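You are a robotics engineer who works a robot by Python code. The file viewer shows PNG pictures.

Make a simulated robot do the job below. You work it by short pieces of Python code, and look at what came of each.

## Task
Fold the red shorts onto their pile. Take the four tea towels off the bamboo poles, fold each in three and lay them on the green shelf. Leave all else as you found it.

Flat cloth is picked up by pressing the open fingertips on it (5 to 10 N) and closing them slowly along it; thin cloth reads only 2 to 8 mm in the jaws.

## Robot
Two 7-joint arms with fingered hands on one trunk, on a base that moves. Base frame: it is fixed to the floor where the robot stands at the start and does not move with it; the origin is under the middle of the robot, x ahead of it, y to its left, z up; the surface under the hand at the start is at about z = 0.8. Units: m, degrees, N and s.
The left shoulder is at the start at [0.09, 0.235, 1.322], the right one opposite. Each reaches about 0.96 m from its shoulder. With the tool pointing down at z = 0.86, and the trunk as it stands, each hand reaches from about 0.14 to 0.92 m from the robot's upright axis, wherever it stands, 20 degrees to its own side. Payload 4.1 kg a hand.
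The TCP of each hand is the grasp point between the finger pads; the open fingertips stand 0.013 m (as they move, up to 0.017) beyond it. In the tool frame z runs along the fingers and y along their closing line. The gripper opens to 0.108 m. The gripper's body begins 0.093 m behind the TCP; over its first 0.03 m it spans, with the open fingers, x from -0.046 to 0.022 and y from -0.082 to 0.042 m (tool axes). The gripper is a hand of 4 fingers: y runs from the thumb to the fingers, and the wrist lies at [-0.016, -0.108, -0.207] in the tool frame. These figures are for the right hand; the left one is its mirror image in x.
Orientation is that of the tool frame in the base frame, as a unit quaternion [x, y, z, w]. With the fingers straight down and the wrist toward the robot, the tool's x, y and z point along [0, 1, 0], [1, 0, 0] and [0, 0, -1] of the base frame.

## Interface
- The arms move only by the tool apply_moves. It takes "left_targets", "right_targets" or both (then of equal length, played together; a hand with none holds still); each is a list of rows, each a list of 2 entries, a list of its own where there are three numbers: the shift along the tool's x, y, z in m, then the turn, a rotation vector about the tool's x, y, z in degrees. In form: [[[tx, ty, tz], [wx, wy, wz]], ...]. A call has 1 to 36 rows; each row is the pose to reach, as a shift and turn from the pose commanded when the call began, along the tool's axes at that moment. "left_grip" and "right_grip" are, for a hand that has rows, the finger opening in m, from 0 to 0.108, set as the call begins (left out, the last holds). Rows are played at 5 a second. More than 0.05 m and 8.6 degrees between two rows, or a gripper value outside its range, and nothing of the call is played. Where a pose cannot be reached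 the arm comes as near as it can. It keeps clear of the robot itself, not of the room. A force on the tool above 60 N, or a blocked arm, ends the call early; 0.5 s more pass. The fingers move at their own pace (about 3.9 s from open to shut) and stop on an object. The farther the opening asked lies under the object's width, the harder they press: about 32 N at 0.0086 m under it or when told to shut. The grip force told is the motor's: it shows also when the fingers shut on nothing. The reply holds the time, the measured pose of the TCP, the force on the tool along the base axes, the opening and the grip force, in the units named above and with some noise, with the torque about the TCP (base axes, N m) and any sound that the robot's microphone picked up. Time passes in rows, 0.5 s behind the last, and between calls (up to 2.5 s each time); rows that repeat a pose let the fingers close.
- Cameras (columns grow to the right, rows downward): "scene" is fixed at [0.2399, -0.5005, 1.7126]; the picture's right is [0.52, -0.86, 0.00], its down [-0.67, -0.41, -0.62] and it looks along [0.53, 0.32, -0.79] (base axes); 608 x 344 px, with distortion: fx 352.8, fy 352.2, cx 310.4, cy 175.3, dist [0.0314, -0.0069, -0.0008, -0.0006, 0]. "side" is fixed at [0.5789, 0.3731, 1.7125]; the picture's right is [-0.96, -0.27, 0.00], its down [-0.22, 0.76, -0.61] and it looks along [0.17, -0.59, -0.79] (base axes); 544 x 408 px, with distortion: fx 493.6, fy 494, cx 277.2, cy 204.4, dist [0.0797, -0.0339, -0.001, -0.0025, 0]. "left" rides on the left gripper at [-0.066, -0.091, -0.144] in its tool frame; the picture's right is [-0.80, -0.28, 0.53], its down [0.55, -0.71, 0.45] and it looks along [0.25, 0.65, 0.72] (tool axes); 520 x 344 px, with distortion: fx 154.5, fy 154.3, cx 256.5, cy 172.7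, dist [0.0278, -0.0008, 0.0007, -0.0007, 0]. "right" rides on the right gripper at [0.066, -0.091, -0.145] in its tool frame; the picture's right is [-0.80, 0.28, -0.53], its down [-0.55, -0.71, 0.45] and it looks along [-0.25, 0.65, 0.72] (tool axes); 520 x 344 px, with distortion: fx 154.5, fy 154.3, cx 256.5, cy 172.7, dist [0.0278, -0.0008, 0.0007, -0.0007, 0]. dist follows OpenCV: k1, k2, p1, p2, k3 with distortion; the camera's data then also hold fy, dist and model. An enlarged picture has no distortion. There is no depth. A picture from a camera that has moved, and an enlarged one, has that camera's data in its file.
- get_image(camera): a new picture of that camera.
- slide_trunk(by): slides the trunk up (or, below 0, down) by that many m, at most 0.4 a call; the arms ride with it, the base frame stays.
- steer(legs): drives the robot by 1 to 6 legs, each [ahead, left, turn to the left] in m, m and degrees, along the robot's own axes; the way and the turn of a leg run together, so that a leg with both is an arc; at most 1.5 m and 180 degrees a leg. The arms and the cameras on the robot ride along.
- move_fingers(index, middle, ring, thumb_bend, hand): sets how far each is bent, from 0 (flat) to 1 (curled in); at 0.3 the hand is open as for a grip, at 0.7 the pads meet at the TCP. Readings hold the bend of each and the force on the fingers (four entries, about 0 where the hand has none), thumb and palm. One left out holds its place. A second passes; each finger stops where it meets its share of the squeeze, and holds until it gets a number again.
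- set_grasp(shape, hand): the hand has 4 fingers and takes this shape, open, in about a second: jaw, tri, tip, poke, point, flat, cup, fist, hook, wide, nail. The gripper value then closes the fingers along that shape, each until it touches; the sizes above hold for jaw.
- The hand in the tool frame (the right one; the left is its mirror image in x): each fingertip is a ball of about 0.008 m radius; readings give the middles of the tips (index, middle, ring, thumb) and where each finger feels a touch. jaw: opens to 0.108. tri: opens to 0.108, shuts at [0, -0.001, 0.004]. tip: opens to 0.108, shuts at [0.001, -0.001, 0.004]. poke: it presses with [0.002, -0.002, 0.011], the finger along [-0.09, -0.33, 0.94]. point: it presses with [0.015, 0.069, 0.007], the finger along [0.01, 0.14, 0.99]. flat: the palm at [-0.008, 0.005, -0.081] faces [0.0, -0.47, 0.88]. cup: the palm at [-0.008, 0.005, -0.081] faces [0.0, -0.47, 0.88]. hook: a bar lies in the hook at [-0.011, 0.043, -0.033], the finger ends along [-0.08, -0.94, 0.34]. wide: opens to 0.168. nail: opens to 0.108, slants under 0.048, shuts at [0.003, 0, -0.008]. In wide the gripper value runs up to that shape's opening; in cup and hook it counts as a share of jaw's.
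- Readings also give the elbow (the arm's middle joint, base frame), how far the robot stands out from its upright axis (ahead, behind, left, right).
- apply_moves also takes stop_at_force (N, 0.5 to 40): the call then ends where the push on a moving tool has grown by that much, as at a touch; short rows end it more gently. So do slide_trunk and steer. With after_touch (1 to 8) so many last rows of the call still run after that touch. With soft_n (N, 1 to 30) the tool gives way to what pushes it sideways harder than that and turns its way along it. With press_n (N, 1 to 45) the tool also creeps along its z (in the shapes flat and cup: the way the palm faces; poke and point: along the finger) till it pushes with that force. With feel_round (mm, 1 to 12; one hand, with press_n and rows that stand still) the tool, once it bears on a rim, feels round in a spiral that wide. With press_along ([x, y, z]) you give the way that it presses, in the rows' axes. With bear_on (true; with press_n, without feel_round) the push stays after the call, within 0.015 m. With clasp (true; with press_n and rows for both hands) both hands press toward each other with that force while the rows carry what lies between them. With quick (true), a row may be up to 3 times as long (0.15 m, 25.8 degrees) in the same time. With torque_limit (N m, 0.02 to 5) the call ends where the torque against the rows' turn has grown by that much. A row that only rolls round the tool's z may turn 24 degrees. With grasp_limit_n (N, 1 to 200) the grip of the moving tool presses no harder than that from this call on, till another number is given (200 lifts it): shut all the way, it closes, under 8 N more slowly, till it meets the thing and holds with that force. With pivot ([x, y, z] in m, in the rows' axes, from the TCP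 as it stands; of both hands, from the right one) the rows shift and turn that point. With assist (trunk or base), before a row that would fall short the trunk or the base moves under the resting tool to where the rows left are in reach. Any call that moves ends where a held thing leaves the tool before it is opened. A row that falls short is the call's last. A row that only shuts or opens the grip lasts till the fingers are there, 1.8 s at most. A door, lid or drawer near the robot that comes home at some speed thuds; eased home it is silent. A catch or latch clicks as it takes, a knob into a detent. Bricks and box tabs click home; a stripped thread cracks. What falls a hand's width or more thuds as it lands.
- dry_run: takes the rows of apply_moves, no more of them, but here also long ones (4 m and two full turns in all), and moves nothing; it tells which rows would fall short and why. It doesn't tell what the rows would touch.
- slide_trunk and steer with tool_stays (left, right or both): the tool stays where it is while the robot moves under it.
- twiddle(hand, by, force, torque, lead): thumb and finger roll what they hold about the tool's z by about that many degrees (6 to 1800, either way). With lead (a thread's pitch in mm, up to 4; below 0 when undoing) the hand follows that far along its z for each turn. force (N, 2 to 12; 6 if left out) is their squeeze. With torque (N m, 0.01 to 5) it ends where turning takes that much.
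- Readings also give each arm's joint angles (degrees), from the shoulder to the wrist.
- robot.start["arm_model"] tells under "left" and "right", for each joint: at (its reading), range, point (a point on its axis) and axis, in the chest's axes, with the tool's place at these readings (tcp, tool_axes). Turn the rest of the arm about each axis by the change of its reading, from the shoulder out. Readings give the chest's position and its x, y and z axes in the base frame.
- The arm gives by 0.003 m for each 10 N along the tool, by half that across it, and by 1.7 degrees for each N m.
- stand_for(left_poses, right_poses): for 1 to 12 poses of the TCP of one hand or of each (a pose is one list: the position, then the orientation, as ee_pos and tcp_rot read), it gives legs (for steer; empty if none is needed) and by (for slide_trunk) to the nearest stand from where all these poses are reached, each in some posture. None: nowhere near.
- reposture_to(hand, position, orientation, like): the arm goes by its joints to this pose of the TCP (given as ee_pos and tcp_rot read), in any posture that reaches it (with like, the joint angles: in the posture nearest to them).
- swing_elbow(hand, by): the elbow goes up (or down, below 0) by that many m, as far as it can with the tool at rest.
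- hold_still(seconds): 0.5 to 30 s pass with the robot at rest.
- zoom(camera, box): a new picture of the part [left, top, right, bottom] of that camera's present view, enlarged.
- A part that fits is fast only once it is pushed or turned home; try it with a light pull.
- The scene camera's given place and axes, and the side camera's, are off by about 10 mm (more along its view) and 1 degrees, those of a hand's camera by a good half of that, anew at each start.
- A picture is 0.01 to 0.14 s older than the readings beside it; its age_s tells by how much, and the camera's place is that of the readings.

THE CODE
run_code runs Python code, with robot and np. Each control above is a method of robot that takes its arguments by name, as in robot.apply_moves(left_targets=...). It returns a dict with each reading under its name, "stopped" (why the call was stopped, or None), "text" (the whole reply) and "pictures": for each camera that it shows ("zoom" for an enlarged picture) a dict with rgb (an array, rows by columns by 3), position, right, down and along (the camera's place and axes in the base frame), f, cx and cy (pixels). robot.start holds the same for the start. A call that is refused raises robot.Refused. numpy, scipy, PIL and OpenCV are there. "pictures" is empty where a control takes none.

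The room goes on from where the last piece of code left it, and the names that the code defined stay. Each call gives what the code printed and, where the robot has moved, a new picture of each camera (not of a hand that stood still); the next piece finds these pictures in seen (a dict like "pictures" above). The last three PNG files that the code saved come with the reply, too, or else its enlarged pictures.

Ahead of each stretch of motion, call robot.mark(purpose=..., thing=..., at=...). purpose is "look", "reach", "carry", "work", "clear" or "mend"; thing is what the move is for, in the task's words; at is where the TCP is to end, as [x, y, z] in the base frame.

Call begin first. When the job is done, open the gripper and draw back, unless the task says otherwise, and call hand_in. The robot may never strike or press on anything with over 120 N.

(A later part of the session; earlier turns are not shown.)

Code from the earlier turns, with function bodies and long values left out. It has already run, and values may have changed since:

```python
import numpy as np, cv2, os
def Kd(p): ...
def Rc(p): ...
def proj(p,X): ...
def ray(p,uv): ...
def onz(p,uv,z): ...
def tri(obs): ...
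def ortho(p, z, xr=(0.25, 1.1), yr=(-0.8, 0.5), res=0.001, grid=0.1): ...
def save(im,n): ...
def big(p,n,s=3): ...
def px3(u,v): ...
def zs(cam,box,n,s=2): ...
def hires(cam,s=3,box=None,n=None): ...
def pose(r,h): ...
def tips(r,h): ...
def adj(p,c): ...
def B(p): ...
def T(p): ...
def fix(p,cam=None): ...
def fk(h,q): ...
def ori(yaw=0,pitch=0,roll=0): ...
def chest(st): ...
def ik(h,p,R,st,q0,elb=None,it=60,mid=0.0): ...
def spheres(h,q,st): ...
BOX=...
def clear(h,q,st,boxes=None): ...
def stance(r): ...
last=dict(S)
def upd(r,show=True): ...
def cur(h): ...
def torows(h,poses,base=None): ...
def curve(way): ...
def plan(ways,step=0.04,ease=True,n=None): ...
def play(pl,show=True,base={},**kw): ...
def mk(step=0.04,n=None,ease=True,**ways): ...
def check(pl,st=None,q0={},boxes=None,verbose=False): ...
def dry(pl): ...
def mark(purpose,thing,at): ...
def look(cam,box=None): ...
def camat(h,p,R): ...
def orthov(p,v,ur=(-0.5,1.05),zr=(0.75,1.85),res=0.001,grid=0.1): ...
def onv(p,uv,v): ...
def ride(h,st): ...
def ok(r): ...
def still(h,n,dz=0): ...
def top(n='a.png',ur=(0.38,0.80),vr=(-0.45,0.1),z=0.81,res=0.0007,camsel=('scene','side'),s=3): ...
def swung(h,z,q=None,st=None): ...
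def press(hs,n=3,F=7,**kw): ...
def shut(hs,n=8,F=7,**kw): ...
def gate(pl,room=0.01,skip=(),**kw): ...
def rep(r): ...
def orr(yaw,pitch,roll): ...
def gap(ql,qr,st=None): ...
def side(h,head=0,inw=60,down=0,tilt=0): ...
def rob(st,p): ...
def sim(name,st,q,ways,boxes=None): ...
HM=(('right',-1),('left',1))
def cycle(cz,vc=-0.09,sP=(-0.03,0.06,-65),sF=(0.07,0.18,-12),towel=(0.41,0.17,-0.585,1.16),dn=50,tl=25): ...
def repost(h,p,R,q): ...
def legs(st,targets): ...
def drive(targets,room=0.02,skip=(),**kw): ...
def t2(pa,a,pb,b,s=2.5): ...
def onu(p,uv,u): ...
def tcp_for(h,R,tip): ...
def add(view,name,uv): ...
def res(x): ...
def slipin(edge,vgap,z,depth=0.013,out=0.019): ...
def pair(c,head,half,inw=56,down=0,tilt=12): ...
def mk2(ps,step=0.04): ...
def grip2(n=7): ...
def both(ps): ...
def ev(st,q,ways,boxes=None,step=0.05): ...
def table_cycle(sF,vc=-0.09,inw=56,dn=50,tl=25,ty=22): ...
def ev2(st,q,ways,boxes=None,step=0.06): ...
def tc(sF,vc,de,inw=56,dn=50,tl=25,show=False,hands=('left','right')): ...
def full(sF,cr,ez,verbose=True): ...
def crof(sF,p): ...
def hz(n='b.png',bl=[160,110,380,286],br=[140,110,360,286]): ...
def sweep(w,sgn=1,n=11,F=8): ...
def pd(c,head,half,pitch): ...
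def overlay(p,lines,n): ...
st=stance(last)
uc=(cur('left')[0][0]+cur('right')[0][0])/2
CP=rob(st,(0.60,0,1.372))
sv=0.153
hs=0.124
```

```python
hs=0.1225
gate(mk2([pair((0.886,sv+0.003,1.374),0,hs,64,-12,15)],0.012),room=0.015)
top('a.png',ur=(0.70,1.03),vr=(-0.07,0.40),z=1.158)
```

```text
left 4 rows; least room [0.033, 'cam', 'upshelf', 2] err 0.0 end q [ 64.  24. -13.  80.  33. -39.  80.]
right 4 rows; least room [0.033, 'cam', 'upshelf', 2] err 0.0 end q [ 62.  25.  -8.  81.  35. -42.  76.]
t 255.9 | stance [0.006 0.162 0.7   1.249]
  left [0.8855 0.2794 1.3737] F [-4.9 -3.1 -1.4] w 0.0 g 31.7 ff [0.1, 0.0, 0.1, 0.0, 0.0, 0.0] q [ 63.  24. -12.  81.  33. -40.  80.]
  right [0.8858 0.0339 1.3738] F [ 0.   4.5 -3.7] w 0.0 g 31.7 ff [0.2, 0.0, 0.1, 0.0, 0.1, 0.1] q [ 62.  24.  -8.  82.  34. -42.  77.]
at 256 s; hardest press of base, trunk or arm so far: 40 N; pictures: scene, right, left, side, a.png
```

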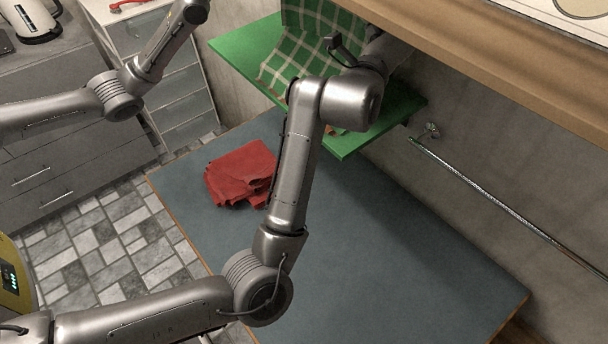

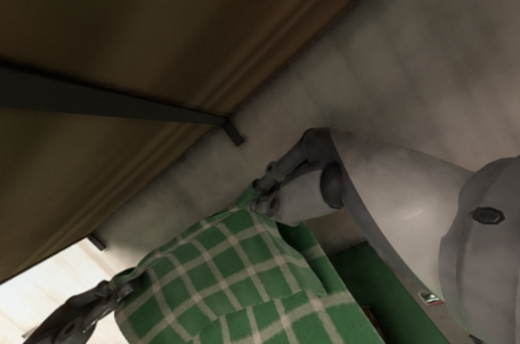

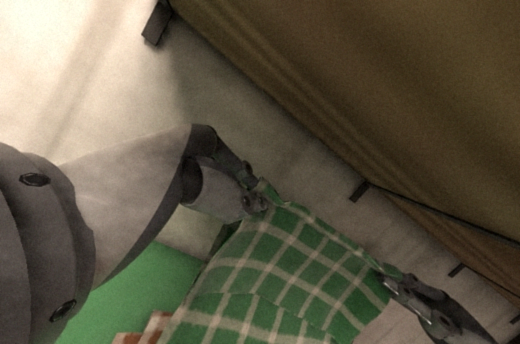

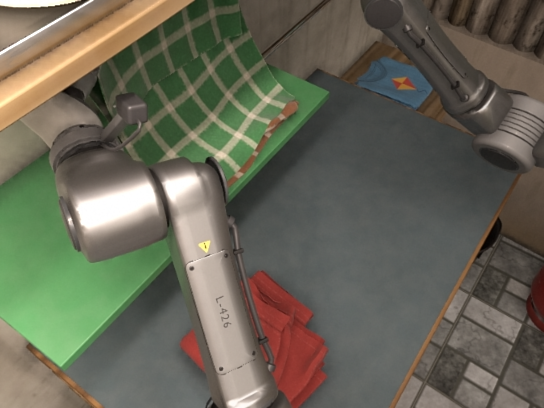

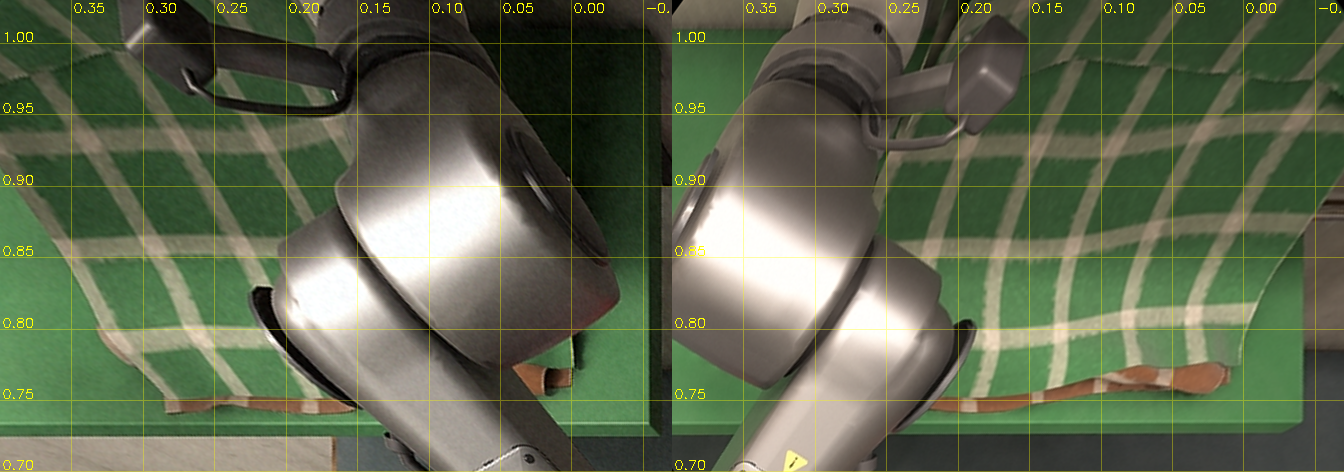

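```python
def foldway(hemu,zs,sv,hs=0.122,inw=64,uf=0.032):
    W={}
    for h,m in HM:
        u0=hemu[h]; v=sv+m*hs
        W[h]=[((u0+0.142,v,zs+0.178),side(h,0,inw,-10,17)),((u0+0.145,v,zs+0.146),side(h,0,inw,-8,19)),((u0+0.102,v,zs+0.098),side(h,0,inw,-6,22)),((u0+0.058,v,zs+0.059),side(h,0,inw,-5,25)),((u0+uf,v-m*0.001,zs+0.044),side(h,0,inw,-5,25))]
    return W
W=foldway({'left':0.755,'right':0.766},1.159,sv+0.002)
mark('work','green tea towel',W['left'][-1][0])
gate(mk(step=0.02,**W),room=0.003)
top('a.png',ur=(0.70,1.03),vr=(-0.07,0.40),z=1.162); hz('b.png',[130,100,430,340],[90,100,390,340])
```

```text
right 13 rows; least room [0.031, 'palm', 'shelf', 12] err 0.0 end q [ 41.  24. -12. 104.  25. -51.  79.]
left 13 rows; least room [0.031, 'palm', 'shelf', 12] err 0.0 end q [ 41.  23. -16. 104.  22. -50.  83.]
t 259.4 | stance [0.005 0.161 0.7   1.249]
  left [0.7861 0.276  1.2039] F [-0.5 -1.4  0.4] w 0.0 g 31.8 ff [0.0, 0.0, 0.0, 0.0, 0.1, 0.0] q [ 42.  24. -16. 105.  22. -51.  84.]
  right [0.7987 0.0337 1.2027] F [ 0.4  2.7 -0.5] w 0.0 g 32.1 ff [0.1, 0.0, 0.0, 0.0, 0.0, 0.1] q [ 41.  24. -12. 104.  24. -50.  79.]
at 260 s; hardest press of base, trunk or arm so far: 40 N; pictures: scene, right, left, side, a.png, b.png
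```

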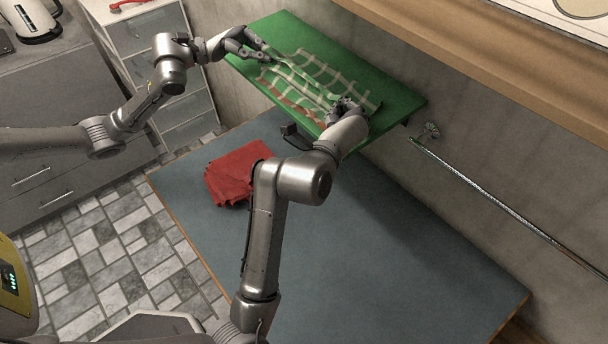

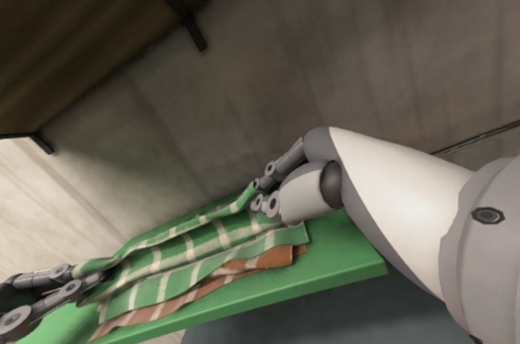

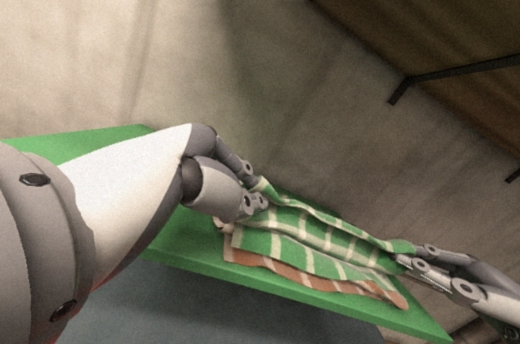

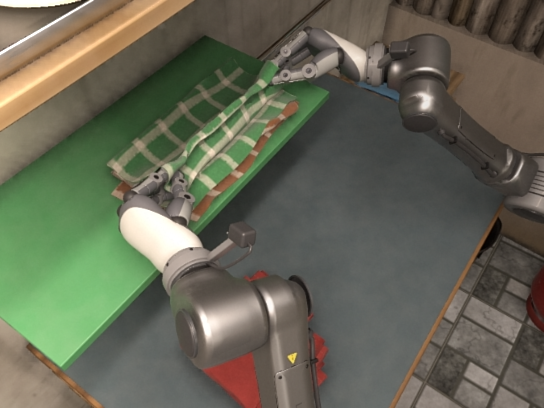

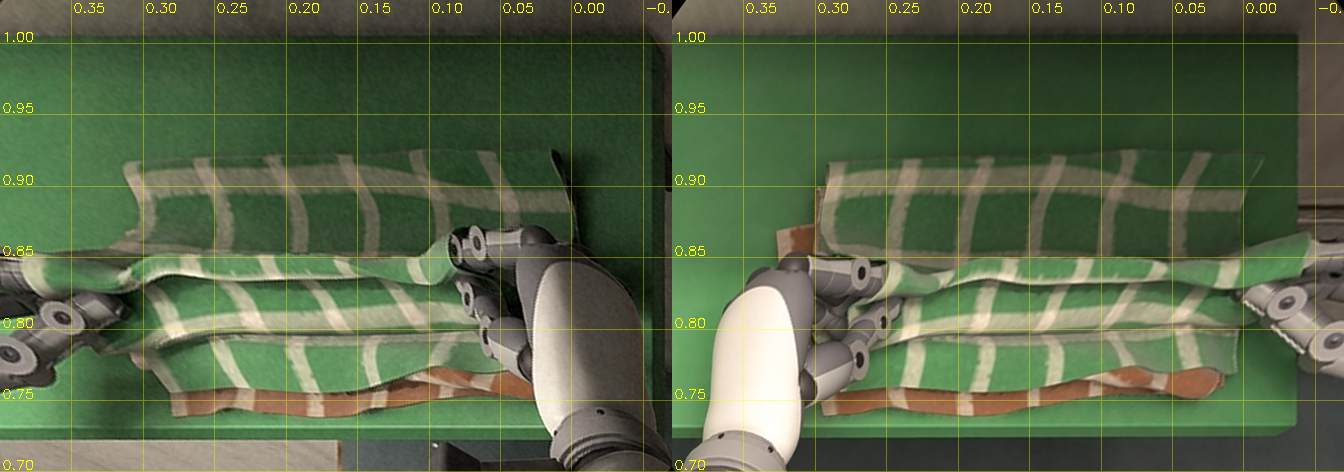

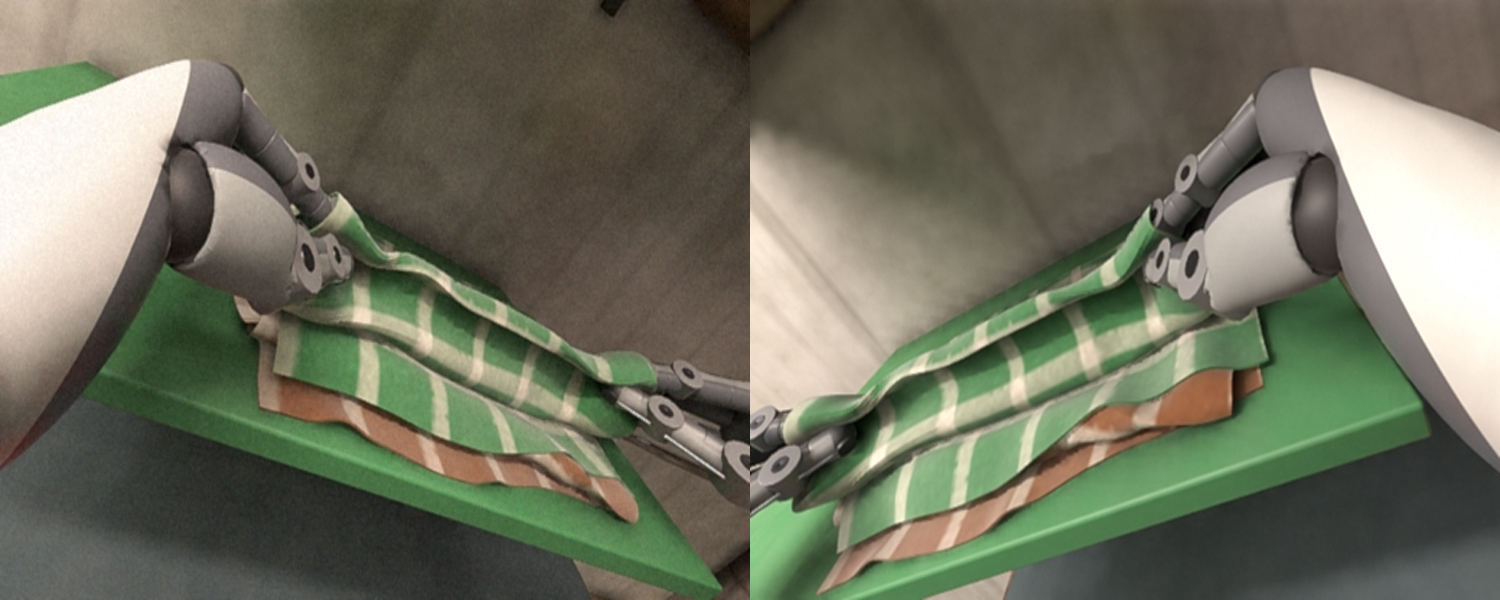

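```python
def handpts(h,p,R):
    m=1 if h=='right' else -1
    P=[(-0.028,0.008,0,.008),(-0.028,0.02,0,.008),(-0.033,0.035,-0.025,.011),(-0.038,0.035,-0.06,.013),(-0.035,0.0,-0.09,.016),(-0.03,-0.04,-0.115,.02),(0.001,-0.009,0.003,.01),(0,-0.02,0.003,.01),(-0.003,-0.035,-0.03,.012),(-0.003,-0.04,-0.065,.02),(0.066,-0.091,-0.145,.028)]
    out=[]
    for x,y,z,r in P:
        a=p+R.apply([x*m,y,z]); lo,hi=BOX['shelf']; d=np.linalg.norm(np.maximum(np.maximum(np.array(lo)-a,a-np.array(hi)),0))-r
        out.append((round(float(d),3),a.round(3).tolist()))
    return out
for dn,tl,u,z in ((-5,25,0.786,1.203),(-25,25,0.768,1.197),(-35,25,0.768,1.195),(-35,30,0.768,1.192)):
    print(dn,tl,[o[0] for o in handpts('left',np.array([u,0.276,z]),side('left',0,64,dn,tl))])
    check(mk(step=0.02,**{h:[((u+(0.01 if h=='right' else 0),cur(h)[0][1],z),side(h,0,64,dn,tl))] for h,m in HM}))
```

```text
-5 25 [0.022, 0.025, 0.03, 0.035, 0.036, 0.047, 0.041, 0.037, 0.039, 0.044, 0.146]
right 1 rows; least room (np.float64(0.031), 'palm', 'shelf', 0) err 0.0 end q [ 40.  24. -12. 104.  25. -50.  79.]
left 1 rows; least room (np.float64(0.031), 'palm', 'shelf', 0) err 0.0 end q [ 42.  23. -17. 104.  22. -50.  83.]
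-25 25 [0.02, 0.027, 0.032, 0.031, 0.017, 0.035, 0.032, 0.026, 0.02, 0.028, 0.133]
right 8 rows; least room (np.float64(0.011), 'palm', 'shelf', 7) err 0.0 end q [ 32.  20. -12. 103.  17. -26.  70.]
left 8 rows; least room (np.float64(0.012), 'palm', 'shelf', 7) err 0.0 end q [ 33.  19. -16. 103.  11. -26.  75.]
-35 25 [0.022, 0.03, 0.034, 0.031, 0.009, 0.026, 0.03, 0.021, 0.011, 0.017, 0.123]
right 11 rows; least room (np.float64(0.001), 'palm', 'shelf', 10) err 0.0 end q [ 31.  19. -13.  99.  17. -12.  65.]
left 11 rows; least room (np.float64(0.003), 'palm', 'shelf', 10) err 0.0 end q [ 32.  17. -16.  99.   9. -12.  70.]
-35 30 [0.02, 0.028, 0.035, 0.033, 0.013, 0.031, 0.026, 0.018, 0.009, 0.018, 0.126]
right 11 rows; least room (np.float64(0.004), 'palm', 'shelf', 10) err 0.0 end q [ 31.  18. -13. 100.  12. -15.  64.]
left 11 rows; least room (np.float64(0.006), 'palm', 'shelf', 10) err 0.0 end q [ 31.  16. -16. 100.   5. -15.  70.]
at 260 s; hardest press of base, trunk or arm so far: 40 N; pictures: none, as the robot has not moved
```

```python
mark('work','green tea towel',(0.768,0.276,1.197))
gate(mk(step=0.03,**{h:[((0.768+(0.011 if h=='right' else 0),cur(h)[0][1],1.197),side(h,0,64,-25,25))] for h,m in HM}),room=0.003)
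top('a.png',ur=(0.70,1.03),vr=(-0.07,0.40),z=1.162); hz('b.png',[130,100,430,340],[90,100,390,340])
```

```text
right 6 rows; least room [0.011, 'palm', 'shelf', 5] err 0.0 end q [ 33.  20. -12. 103.  17. -26.  70.]
left 6 rows; least room [0.012, 'palm', 'shelf', 5] err 0.0 end q [ 33.  19. -16. 103.  11. -26.  75.]
t 261.4 | stance [0.005 0.162 0.7   1.249]
  left [0.7679 0.2763 1.1971] F [-1.2 -2.1 -0.3] w 0.0 g 31.5 ff [0.0, 0.1, 0.0, 0.0, 0.1, 0.0] q [ 33.  19. -15. 104.  12. -27.  75.]
  right [0.7793 0.034  1.1967] F [ 0.9  2.2 -2.1] w 0.0 g 32.0 ff [0.1, 0.1, 0.1, 0.0, 0.1, 0.1] q [ 33.  19. -12. 104.  17. -27.  70.]
at 262 s; hardest press of base, trunk or arm so far: 40 N; pictures: scene, right, left, side, a.png, b.png
```

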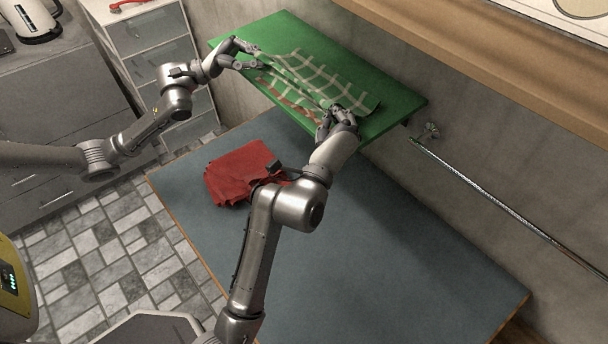

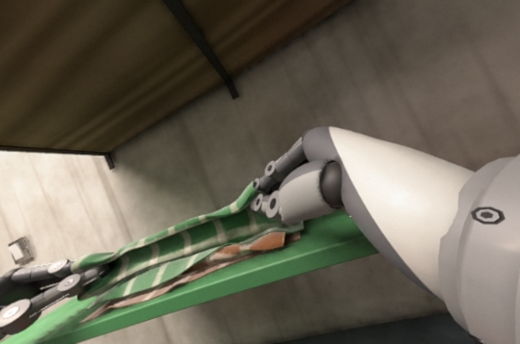

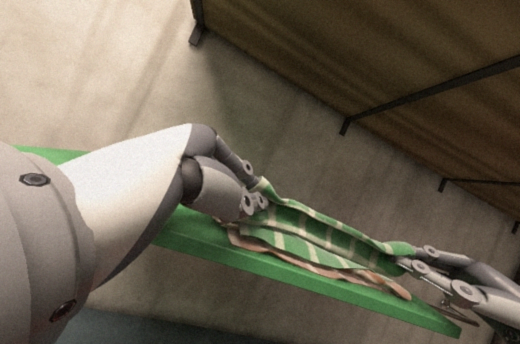

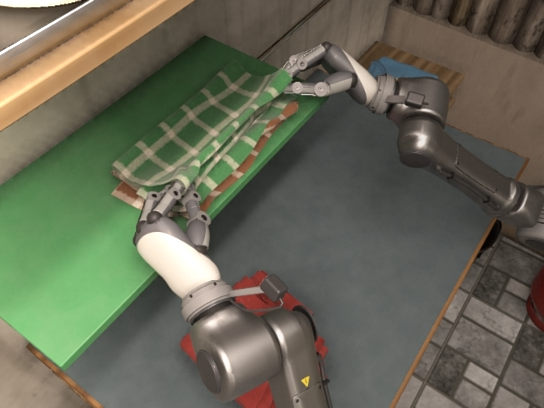

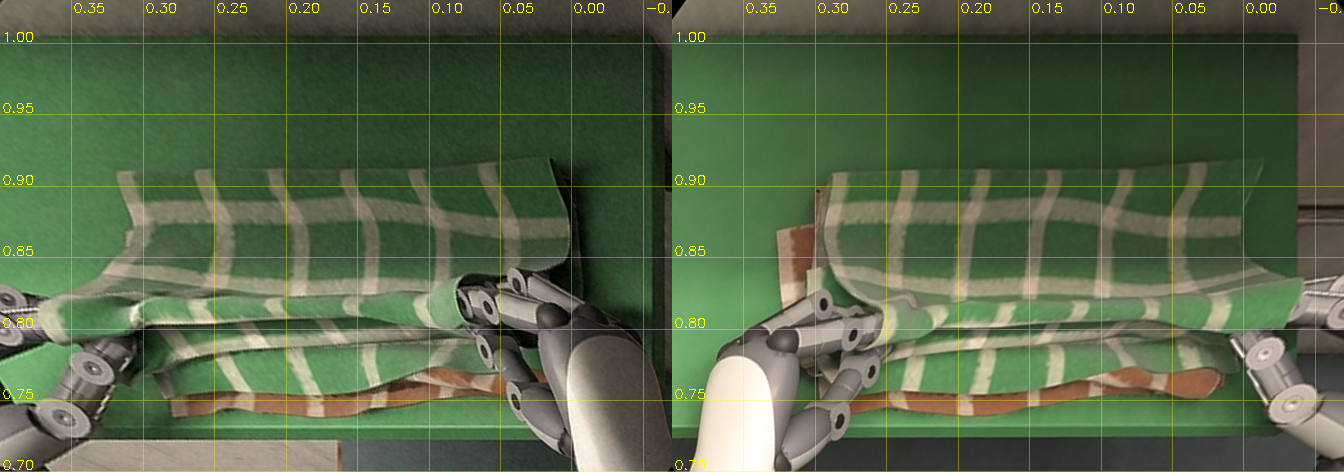

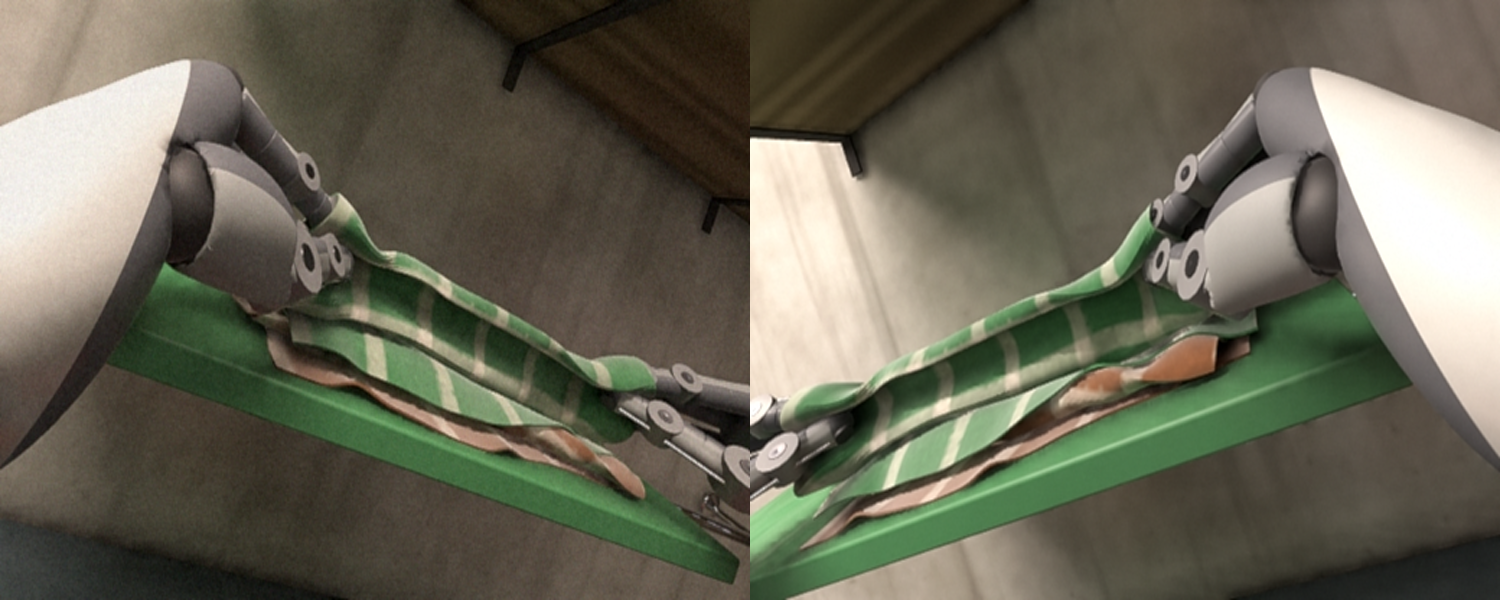

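```python
def letgo(thing):
    pl={}
    for h,m in HM:
        p,R=cur(h)
        pl[h]=[(p+np.array([du,m*dv,dz]),R) for du,dv,dz in [(-0.002,0.001,0),(-0.004,0.003,0),(-0.007,0.008,0),(-0.010,0.016,0),(-0.014,0.027,0.001),(-0.019,0.039,0.002),(-0.026,0.051,0.005),(-0.036,0.060,0.010),(-0.046,0.064,0.015)]]
    mark('clear',thing,pl['left'][-1][0])
    gate(pl,room=0.003,left_grip=0.022,right_grip=0.022)
letgo('green tea towel')
top('a.png',ur=(0.70,1.03),vr=(-0.07,0.40),z=1.165); hz('b.png',[130,100,430,340],[90,100,390,340])
```

```text
right 9 rows; least room [0.011, 'palm', 'shelf', 0] err 0.0 end q [ 27.  29.  -9. 113.  23. -28.  72.]
left 9 rows; least room [0.013, 'palm', 'shelf', 0] err 0.0 end q [ 28.  28. -13. 114.  18. -28.  77.]
t 263.9 | stance [0.004 0.161 0.7   1.249]
  left [0.7215 0.3396 1.2117] F [-1.1  0.1 -0.1] w 0.0193 g 0.0 ff [0.1, 0.1, 0.0, 0.1, 0.0, 0.1] q [ 27.  29. -13. 114.  17. -28.  78.]
  right [ 0.7331 -0.0307  1.2121] F [ 0.1  1.8 -1.4] w 0.0237 g 0.1 ff [0.1, 0.0, 0.0, 0.0, 0.0, 0.0] q [ 27.  29.  -9. 114.  23. -29.  72.]
at 264 s; hardest press of base, trunk or arm so far: 40 N; pictures: scene, right, left, side, a.png, b.png
```

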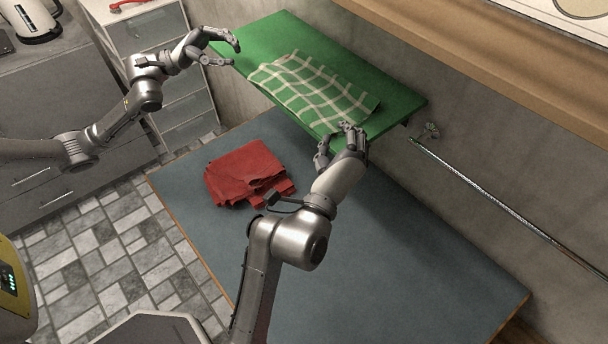

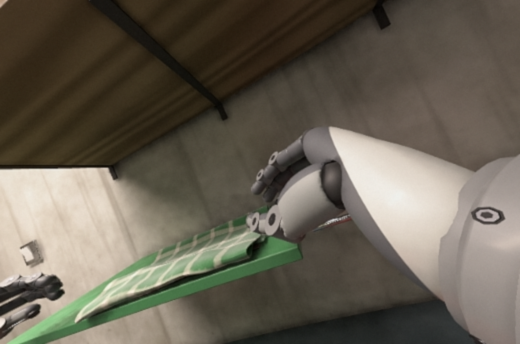

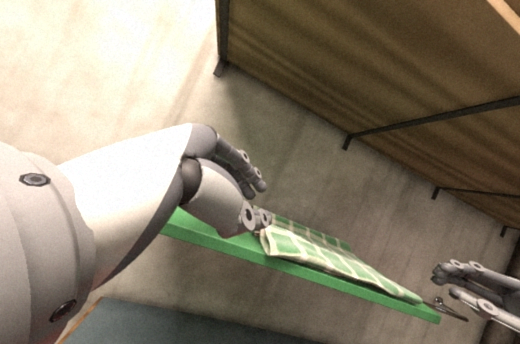

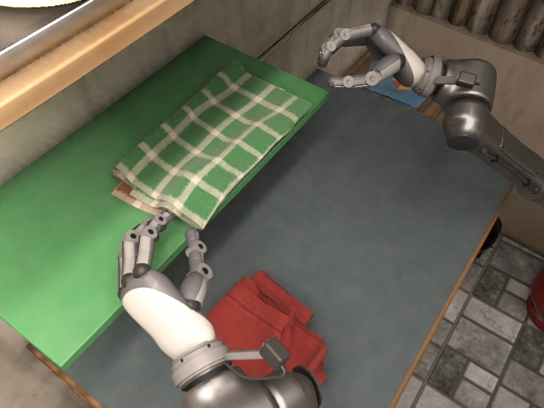

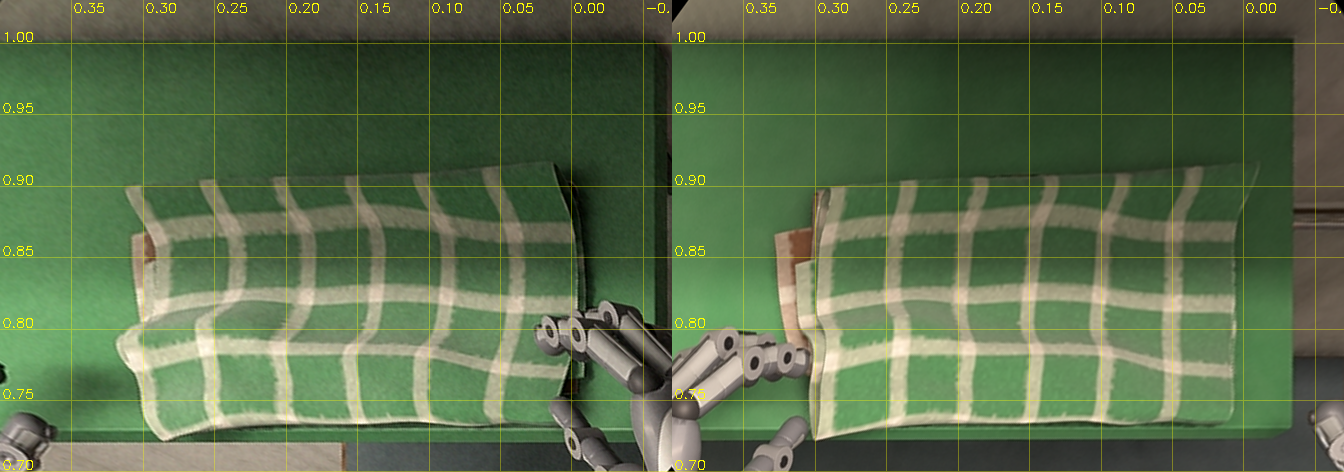

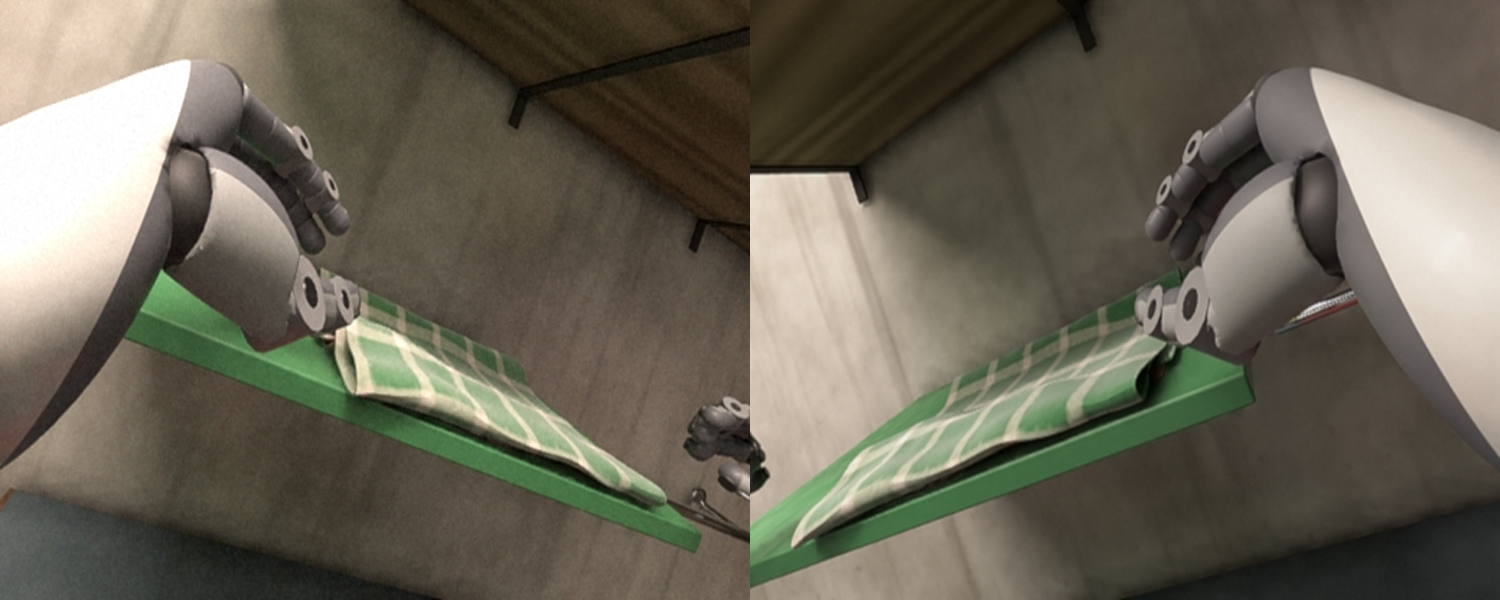

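```python
st=stance(last)
BOX['stack']=([0.73,0.0,1.149],[0.92,0.32,1.18])
BOX['rodR']=([-0.30,-0.92,1.21],[-0.28,-0.558,1.23])
mark('reach','grey tea towel',(0.08,-0.46,1.40))
gate(mk2([pair((0.69,0.157,1.28),0,0.175,60,-14,19),pair(rob(st,(0.66,0,1.395)),st[2],0.15,56,0,12)],0.042),room=0.003,left_grip=0.036,right_grip=0.036)
drive([(-0.072,0.20,-90)],room=0.02)
pL=fix(hires('left',4,[230,60,520,344]),'left'); pR=fix(hires('right',4,[0,60,290,344]),'right')
save(pL['rgb'],'a.png'); save(pR['rgb'],'b.png')
save(np.hstack([orthov(p,-0.742,(-0.34,0.16),(1.22,1.56),0.0007,0.05) for p in (pL,pR)]),'c.png')
```

```text
left 7 rows; least room [0.059, 'knuckle', 'upshelf', 6] err 0.0 end q [ 52.  29.  -7. 128.  23. -84. 107.]
right 7 rows; least room [0.058, 'knuckle', 'upshelf', 6] err 0.0 end q [ 52.  27.  -5. 128.  23. -85. 104.]
t 265.8 | stance [0.005 0.162 0.7   1.249]
  left [0.6614 0.3203 1.3956] F [-0.   1.9 -2. ] w 0.0316 g 0.1 ff [0.0, 0.0, 0.0, 0.0, 0.0, 0.0] q [ 52.  30.  -7. 130.  24. -84. 108.]
  right [0.6647 0.0194 1.3949] F [ 0.5  1.9 -1.1] w 0.0358 g 0.1 ff [0.1, 0.0, 0.0, 0.0, 0.0, 0.1] q [ 52.  27.  -5. 129.  23. -85. 105.]
drive: least room (np.float64(0.052), 'knuckle', 'upshelf', 'left')
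t 270.2 | stance [ -0.077   0.198 -92.      1.249]
  left [ 0.0536 -0.4652  1.3949] F [0.4 1.7 0.5] w 0.0316 g 0.1 ff [0.1, 0.0, 0.0, 0.0, 0.0, 0.0] q [ 52.  30.  -7. 129.  24. -84. 108.]
  right [-0.2472 -0.4558  1.3942] F [ 2.2  0.1 -2.3] w 0.0358 g 0.0 ff [0.0, 0.0, 0.1, 0.0, 0.0, 0.0] q [ 52.  27.  -5. 129.  23. -85. 105.]
at 270 s; hardest press of base, trunk or arm so far: 40 N; pictures: scene, right, left, side, a.png, b.png, c.png
```

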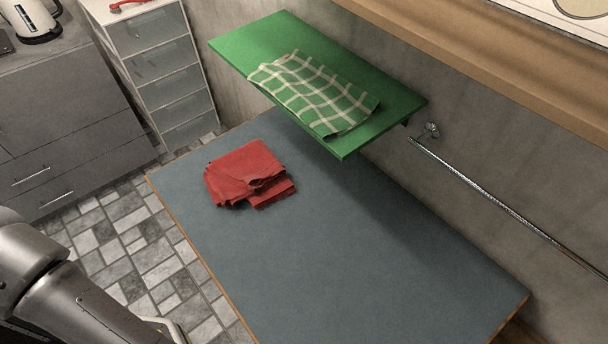

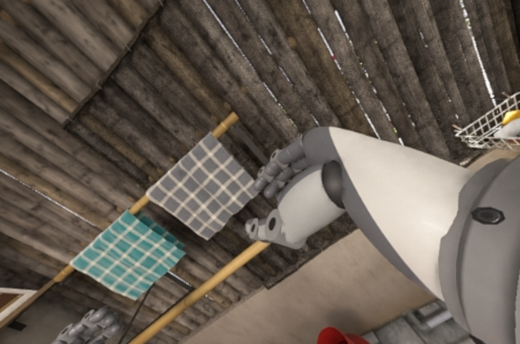

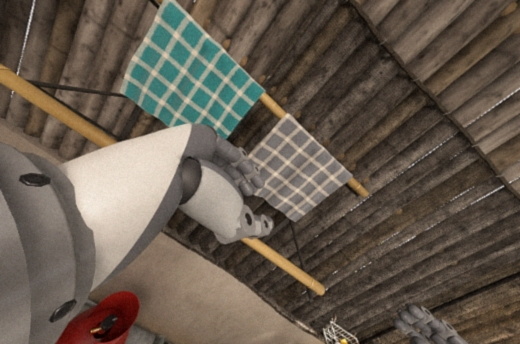

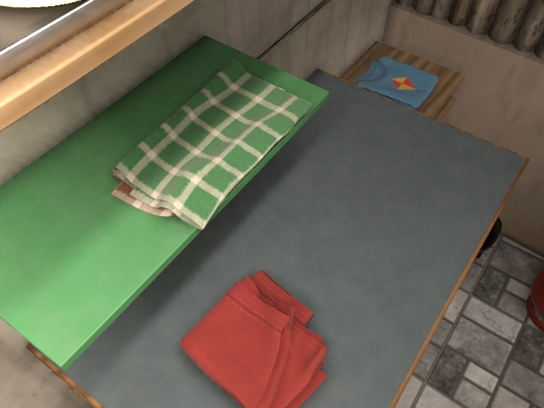

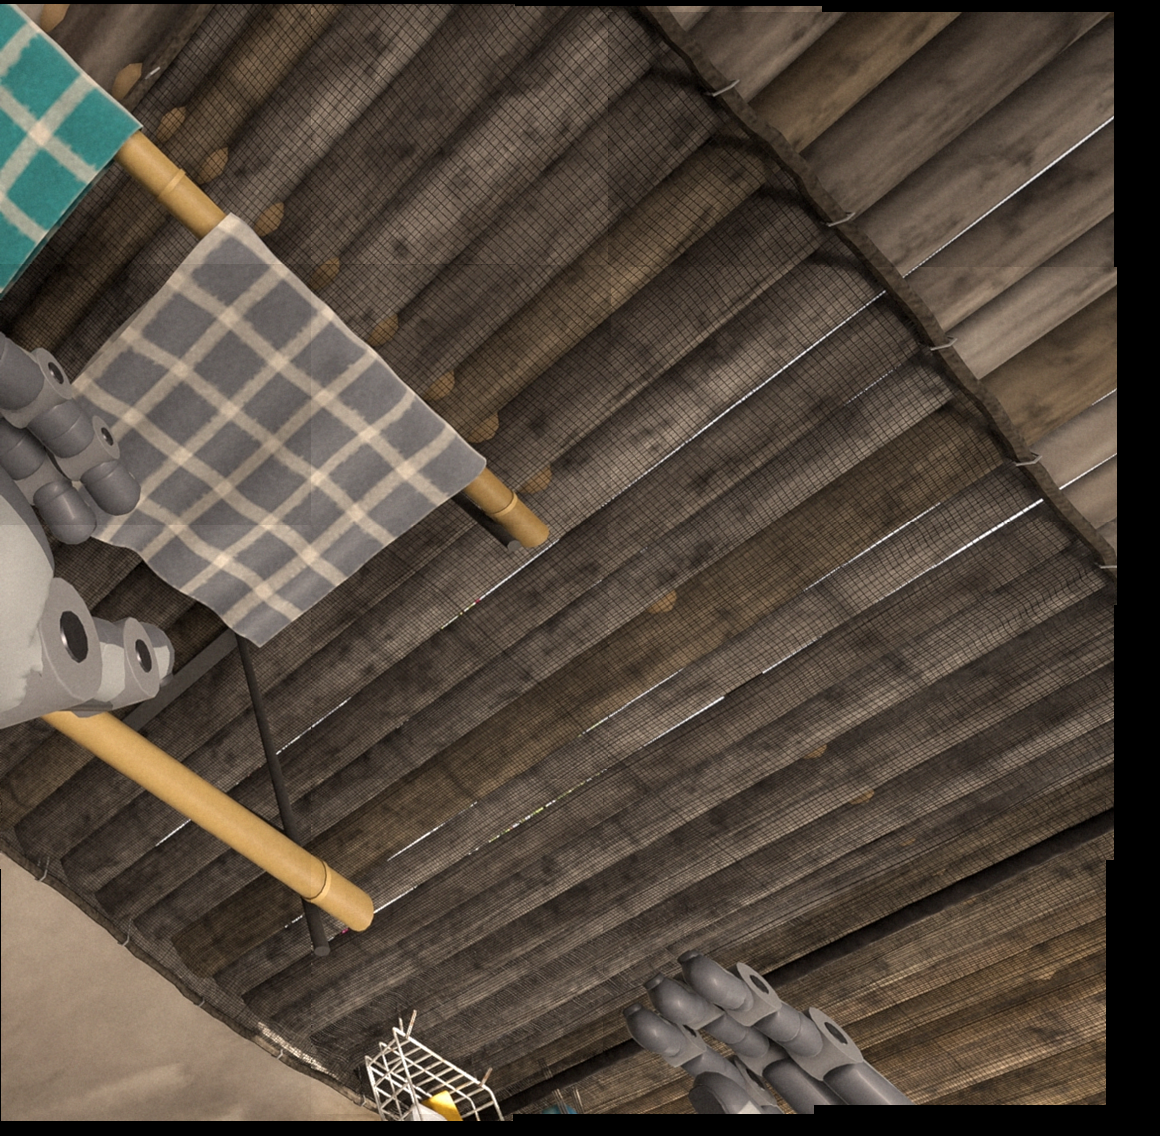

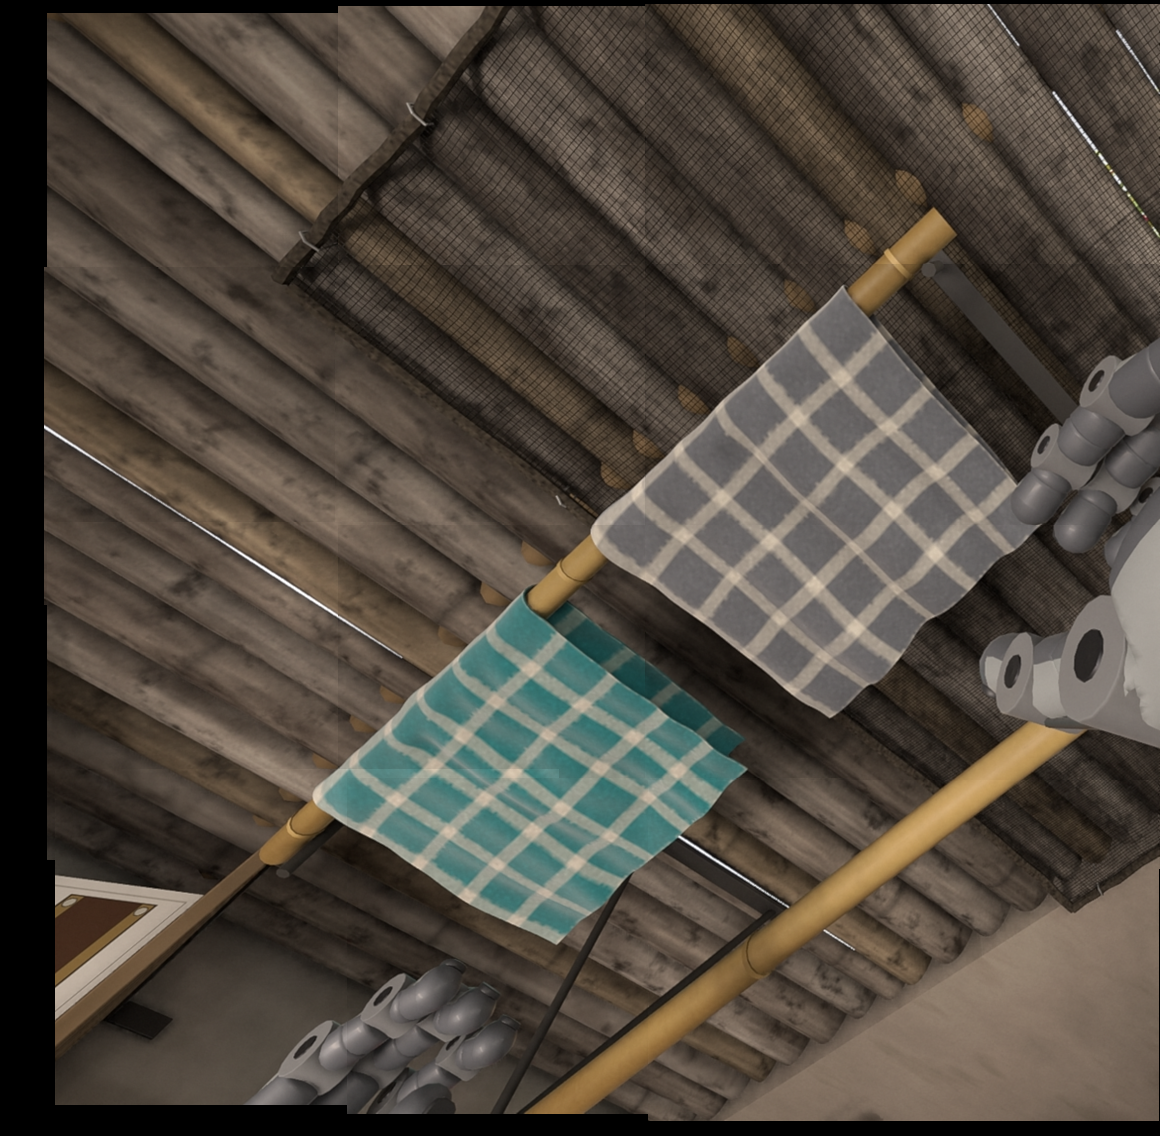

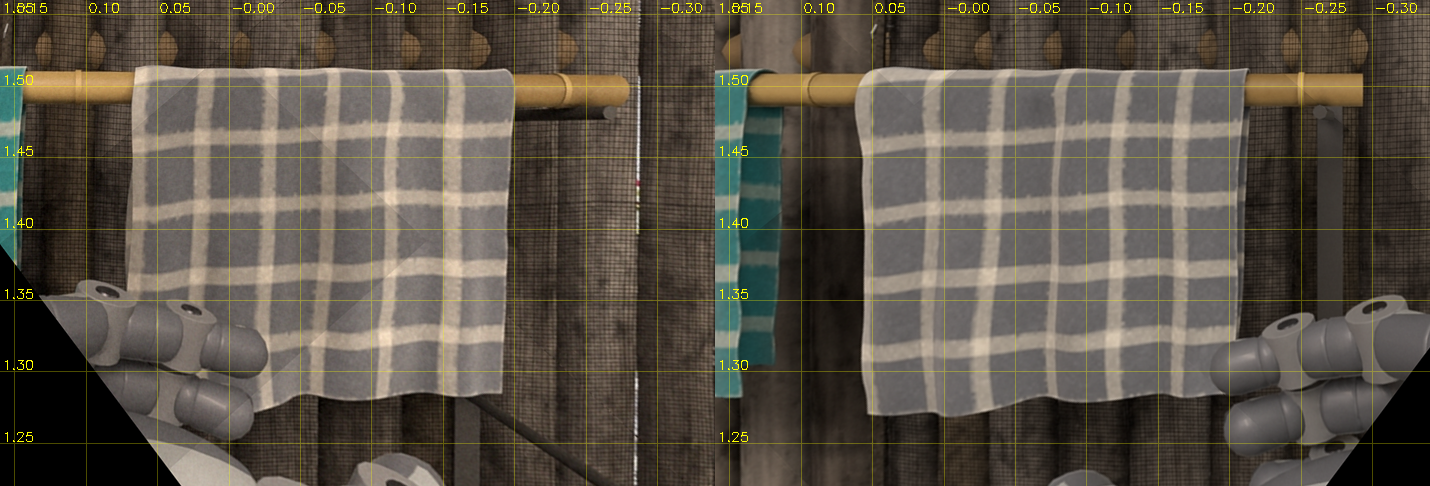

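```python
for n,a,b in [('L2',(133,320),(698,618)),('R2',(393,540),(930,388)),('c L2',(182,362),(735,580)),('c L1',(230,312),(682,539)),('c R2',(355,511),(888,427)),('c R1',(404,470),(843,378)),('rod end',(514,548),(929,270)),('pole end',(539,537),(944,220)),('top L',(230,215),(593,530)),('top R',(486,463),(845,288))]:
    X,e=t2(pL,a,pR,b,1); print(n,X.round(4),np.round(e,2))
print(pL['position'],pR['position'])
```

```text
L2 [ 0.0658 -0.7558  1.4124] [8.4 7.4]
R2 [-0.2048 -0.7551  1.4214] [1.9 2. ]
c L2 [ 0.0188 -0.7563  1.4141] [6.5 5.9]
c L1 [ 0.0185 -0.7531  1.4639] [4.7 4.3]
c R2 [-0.1615 -0.7524  1.4201] [0.8 0.8]
c R1 [-0.1635 -0.7532  1.4676] [0.3 0.3]
rod end [-0.2637 -0.7361  1.4806] [0.7 0.9]
pole end [-0.2927 -0.7619  1.4994] [0.4 0.4]
top L [ 0.0626 -0.7566  1.5115] [2.3 2. ]
top R [-0.2091 -0.7598  1.5117] [0.5 0.4]
[ 0.1104 -0.3107  1.4689] [-0.2946 -0.2994  1.4726]
at 270 s; hardest press of base, trunk or arm so far: 40 N; pictures: none, as the robot has not moved
```

```python
BOX['pole2']=([-0.30,-0.775,1.483],[0.505,-0.742,1.512]); BOX['rod2R']=([-0.27,-0.92,1.474],[-0.258,-0.728,1.486]); bxs=list(BOX)
RS={h:side(h,-90,54,0,5) for h,m in HM}
ZG={'left':1.408,'right':1.419}; edge={'left':0.064,'right':-0.205}
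mark('reach','grey tea towel',(0.04,-0.74,1.408))
W={h:[(tcp_for(h,RS[h],(edge[h]+m*0.018,-0.712,ZG[h])),RS[h])] for h,m in HM}
gate(mk(step=0.04,**W),room=0.012)
pL=fix(hires('left',3,[170,40,520,344]),'left'); pR=fix(hires('right',3,[0,40,350,344]),'right')
save(pL['rgb'],'a.png'); save(pR['rgb'],'b.png')
```

```text
right 8 rows; least room [0.046, 'knuckle', 'rod2R', 7] err 0.0 end q [ 69.  19.  -8.  77.  21. -51.  98.]
left 8 rows; least room [0.07, 'knuckle', 'pole2', 7] err 0.0 end q [ 65.  25.  -8.  82.  22. -53. 100.]
t 273.0 | stance [ -0.077   0.197 -92.      1.249]
  left [ 0.0709 -0.6877  1.4075] F [-0.1  1.1 -0.8] w 0.0318 g 0.1 ff [0.0, 0.0, 0.0, 0.0, 0.0, 0.0] q [ 65.  25.  -7.  84.  22. -54.  99.]
  right [-0.2115 -0.6883  1.4179] F [ 1.4 -0.3 -2.1] w 0.0358 g 0.1 ff [0.0, 0.1, 0.1, 0.1, 0.0, 0.0] q [ 69.  19.  -8.  78.  21. -52.  98.]
at 273 s; hardest press of base, trunk or arm so far: 40 N; pictures: scene, right, left, side, a.png, b.png
```

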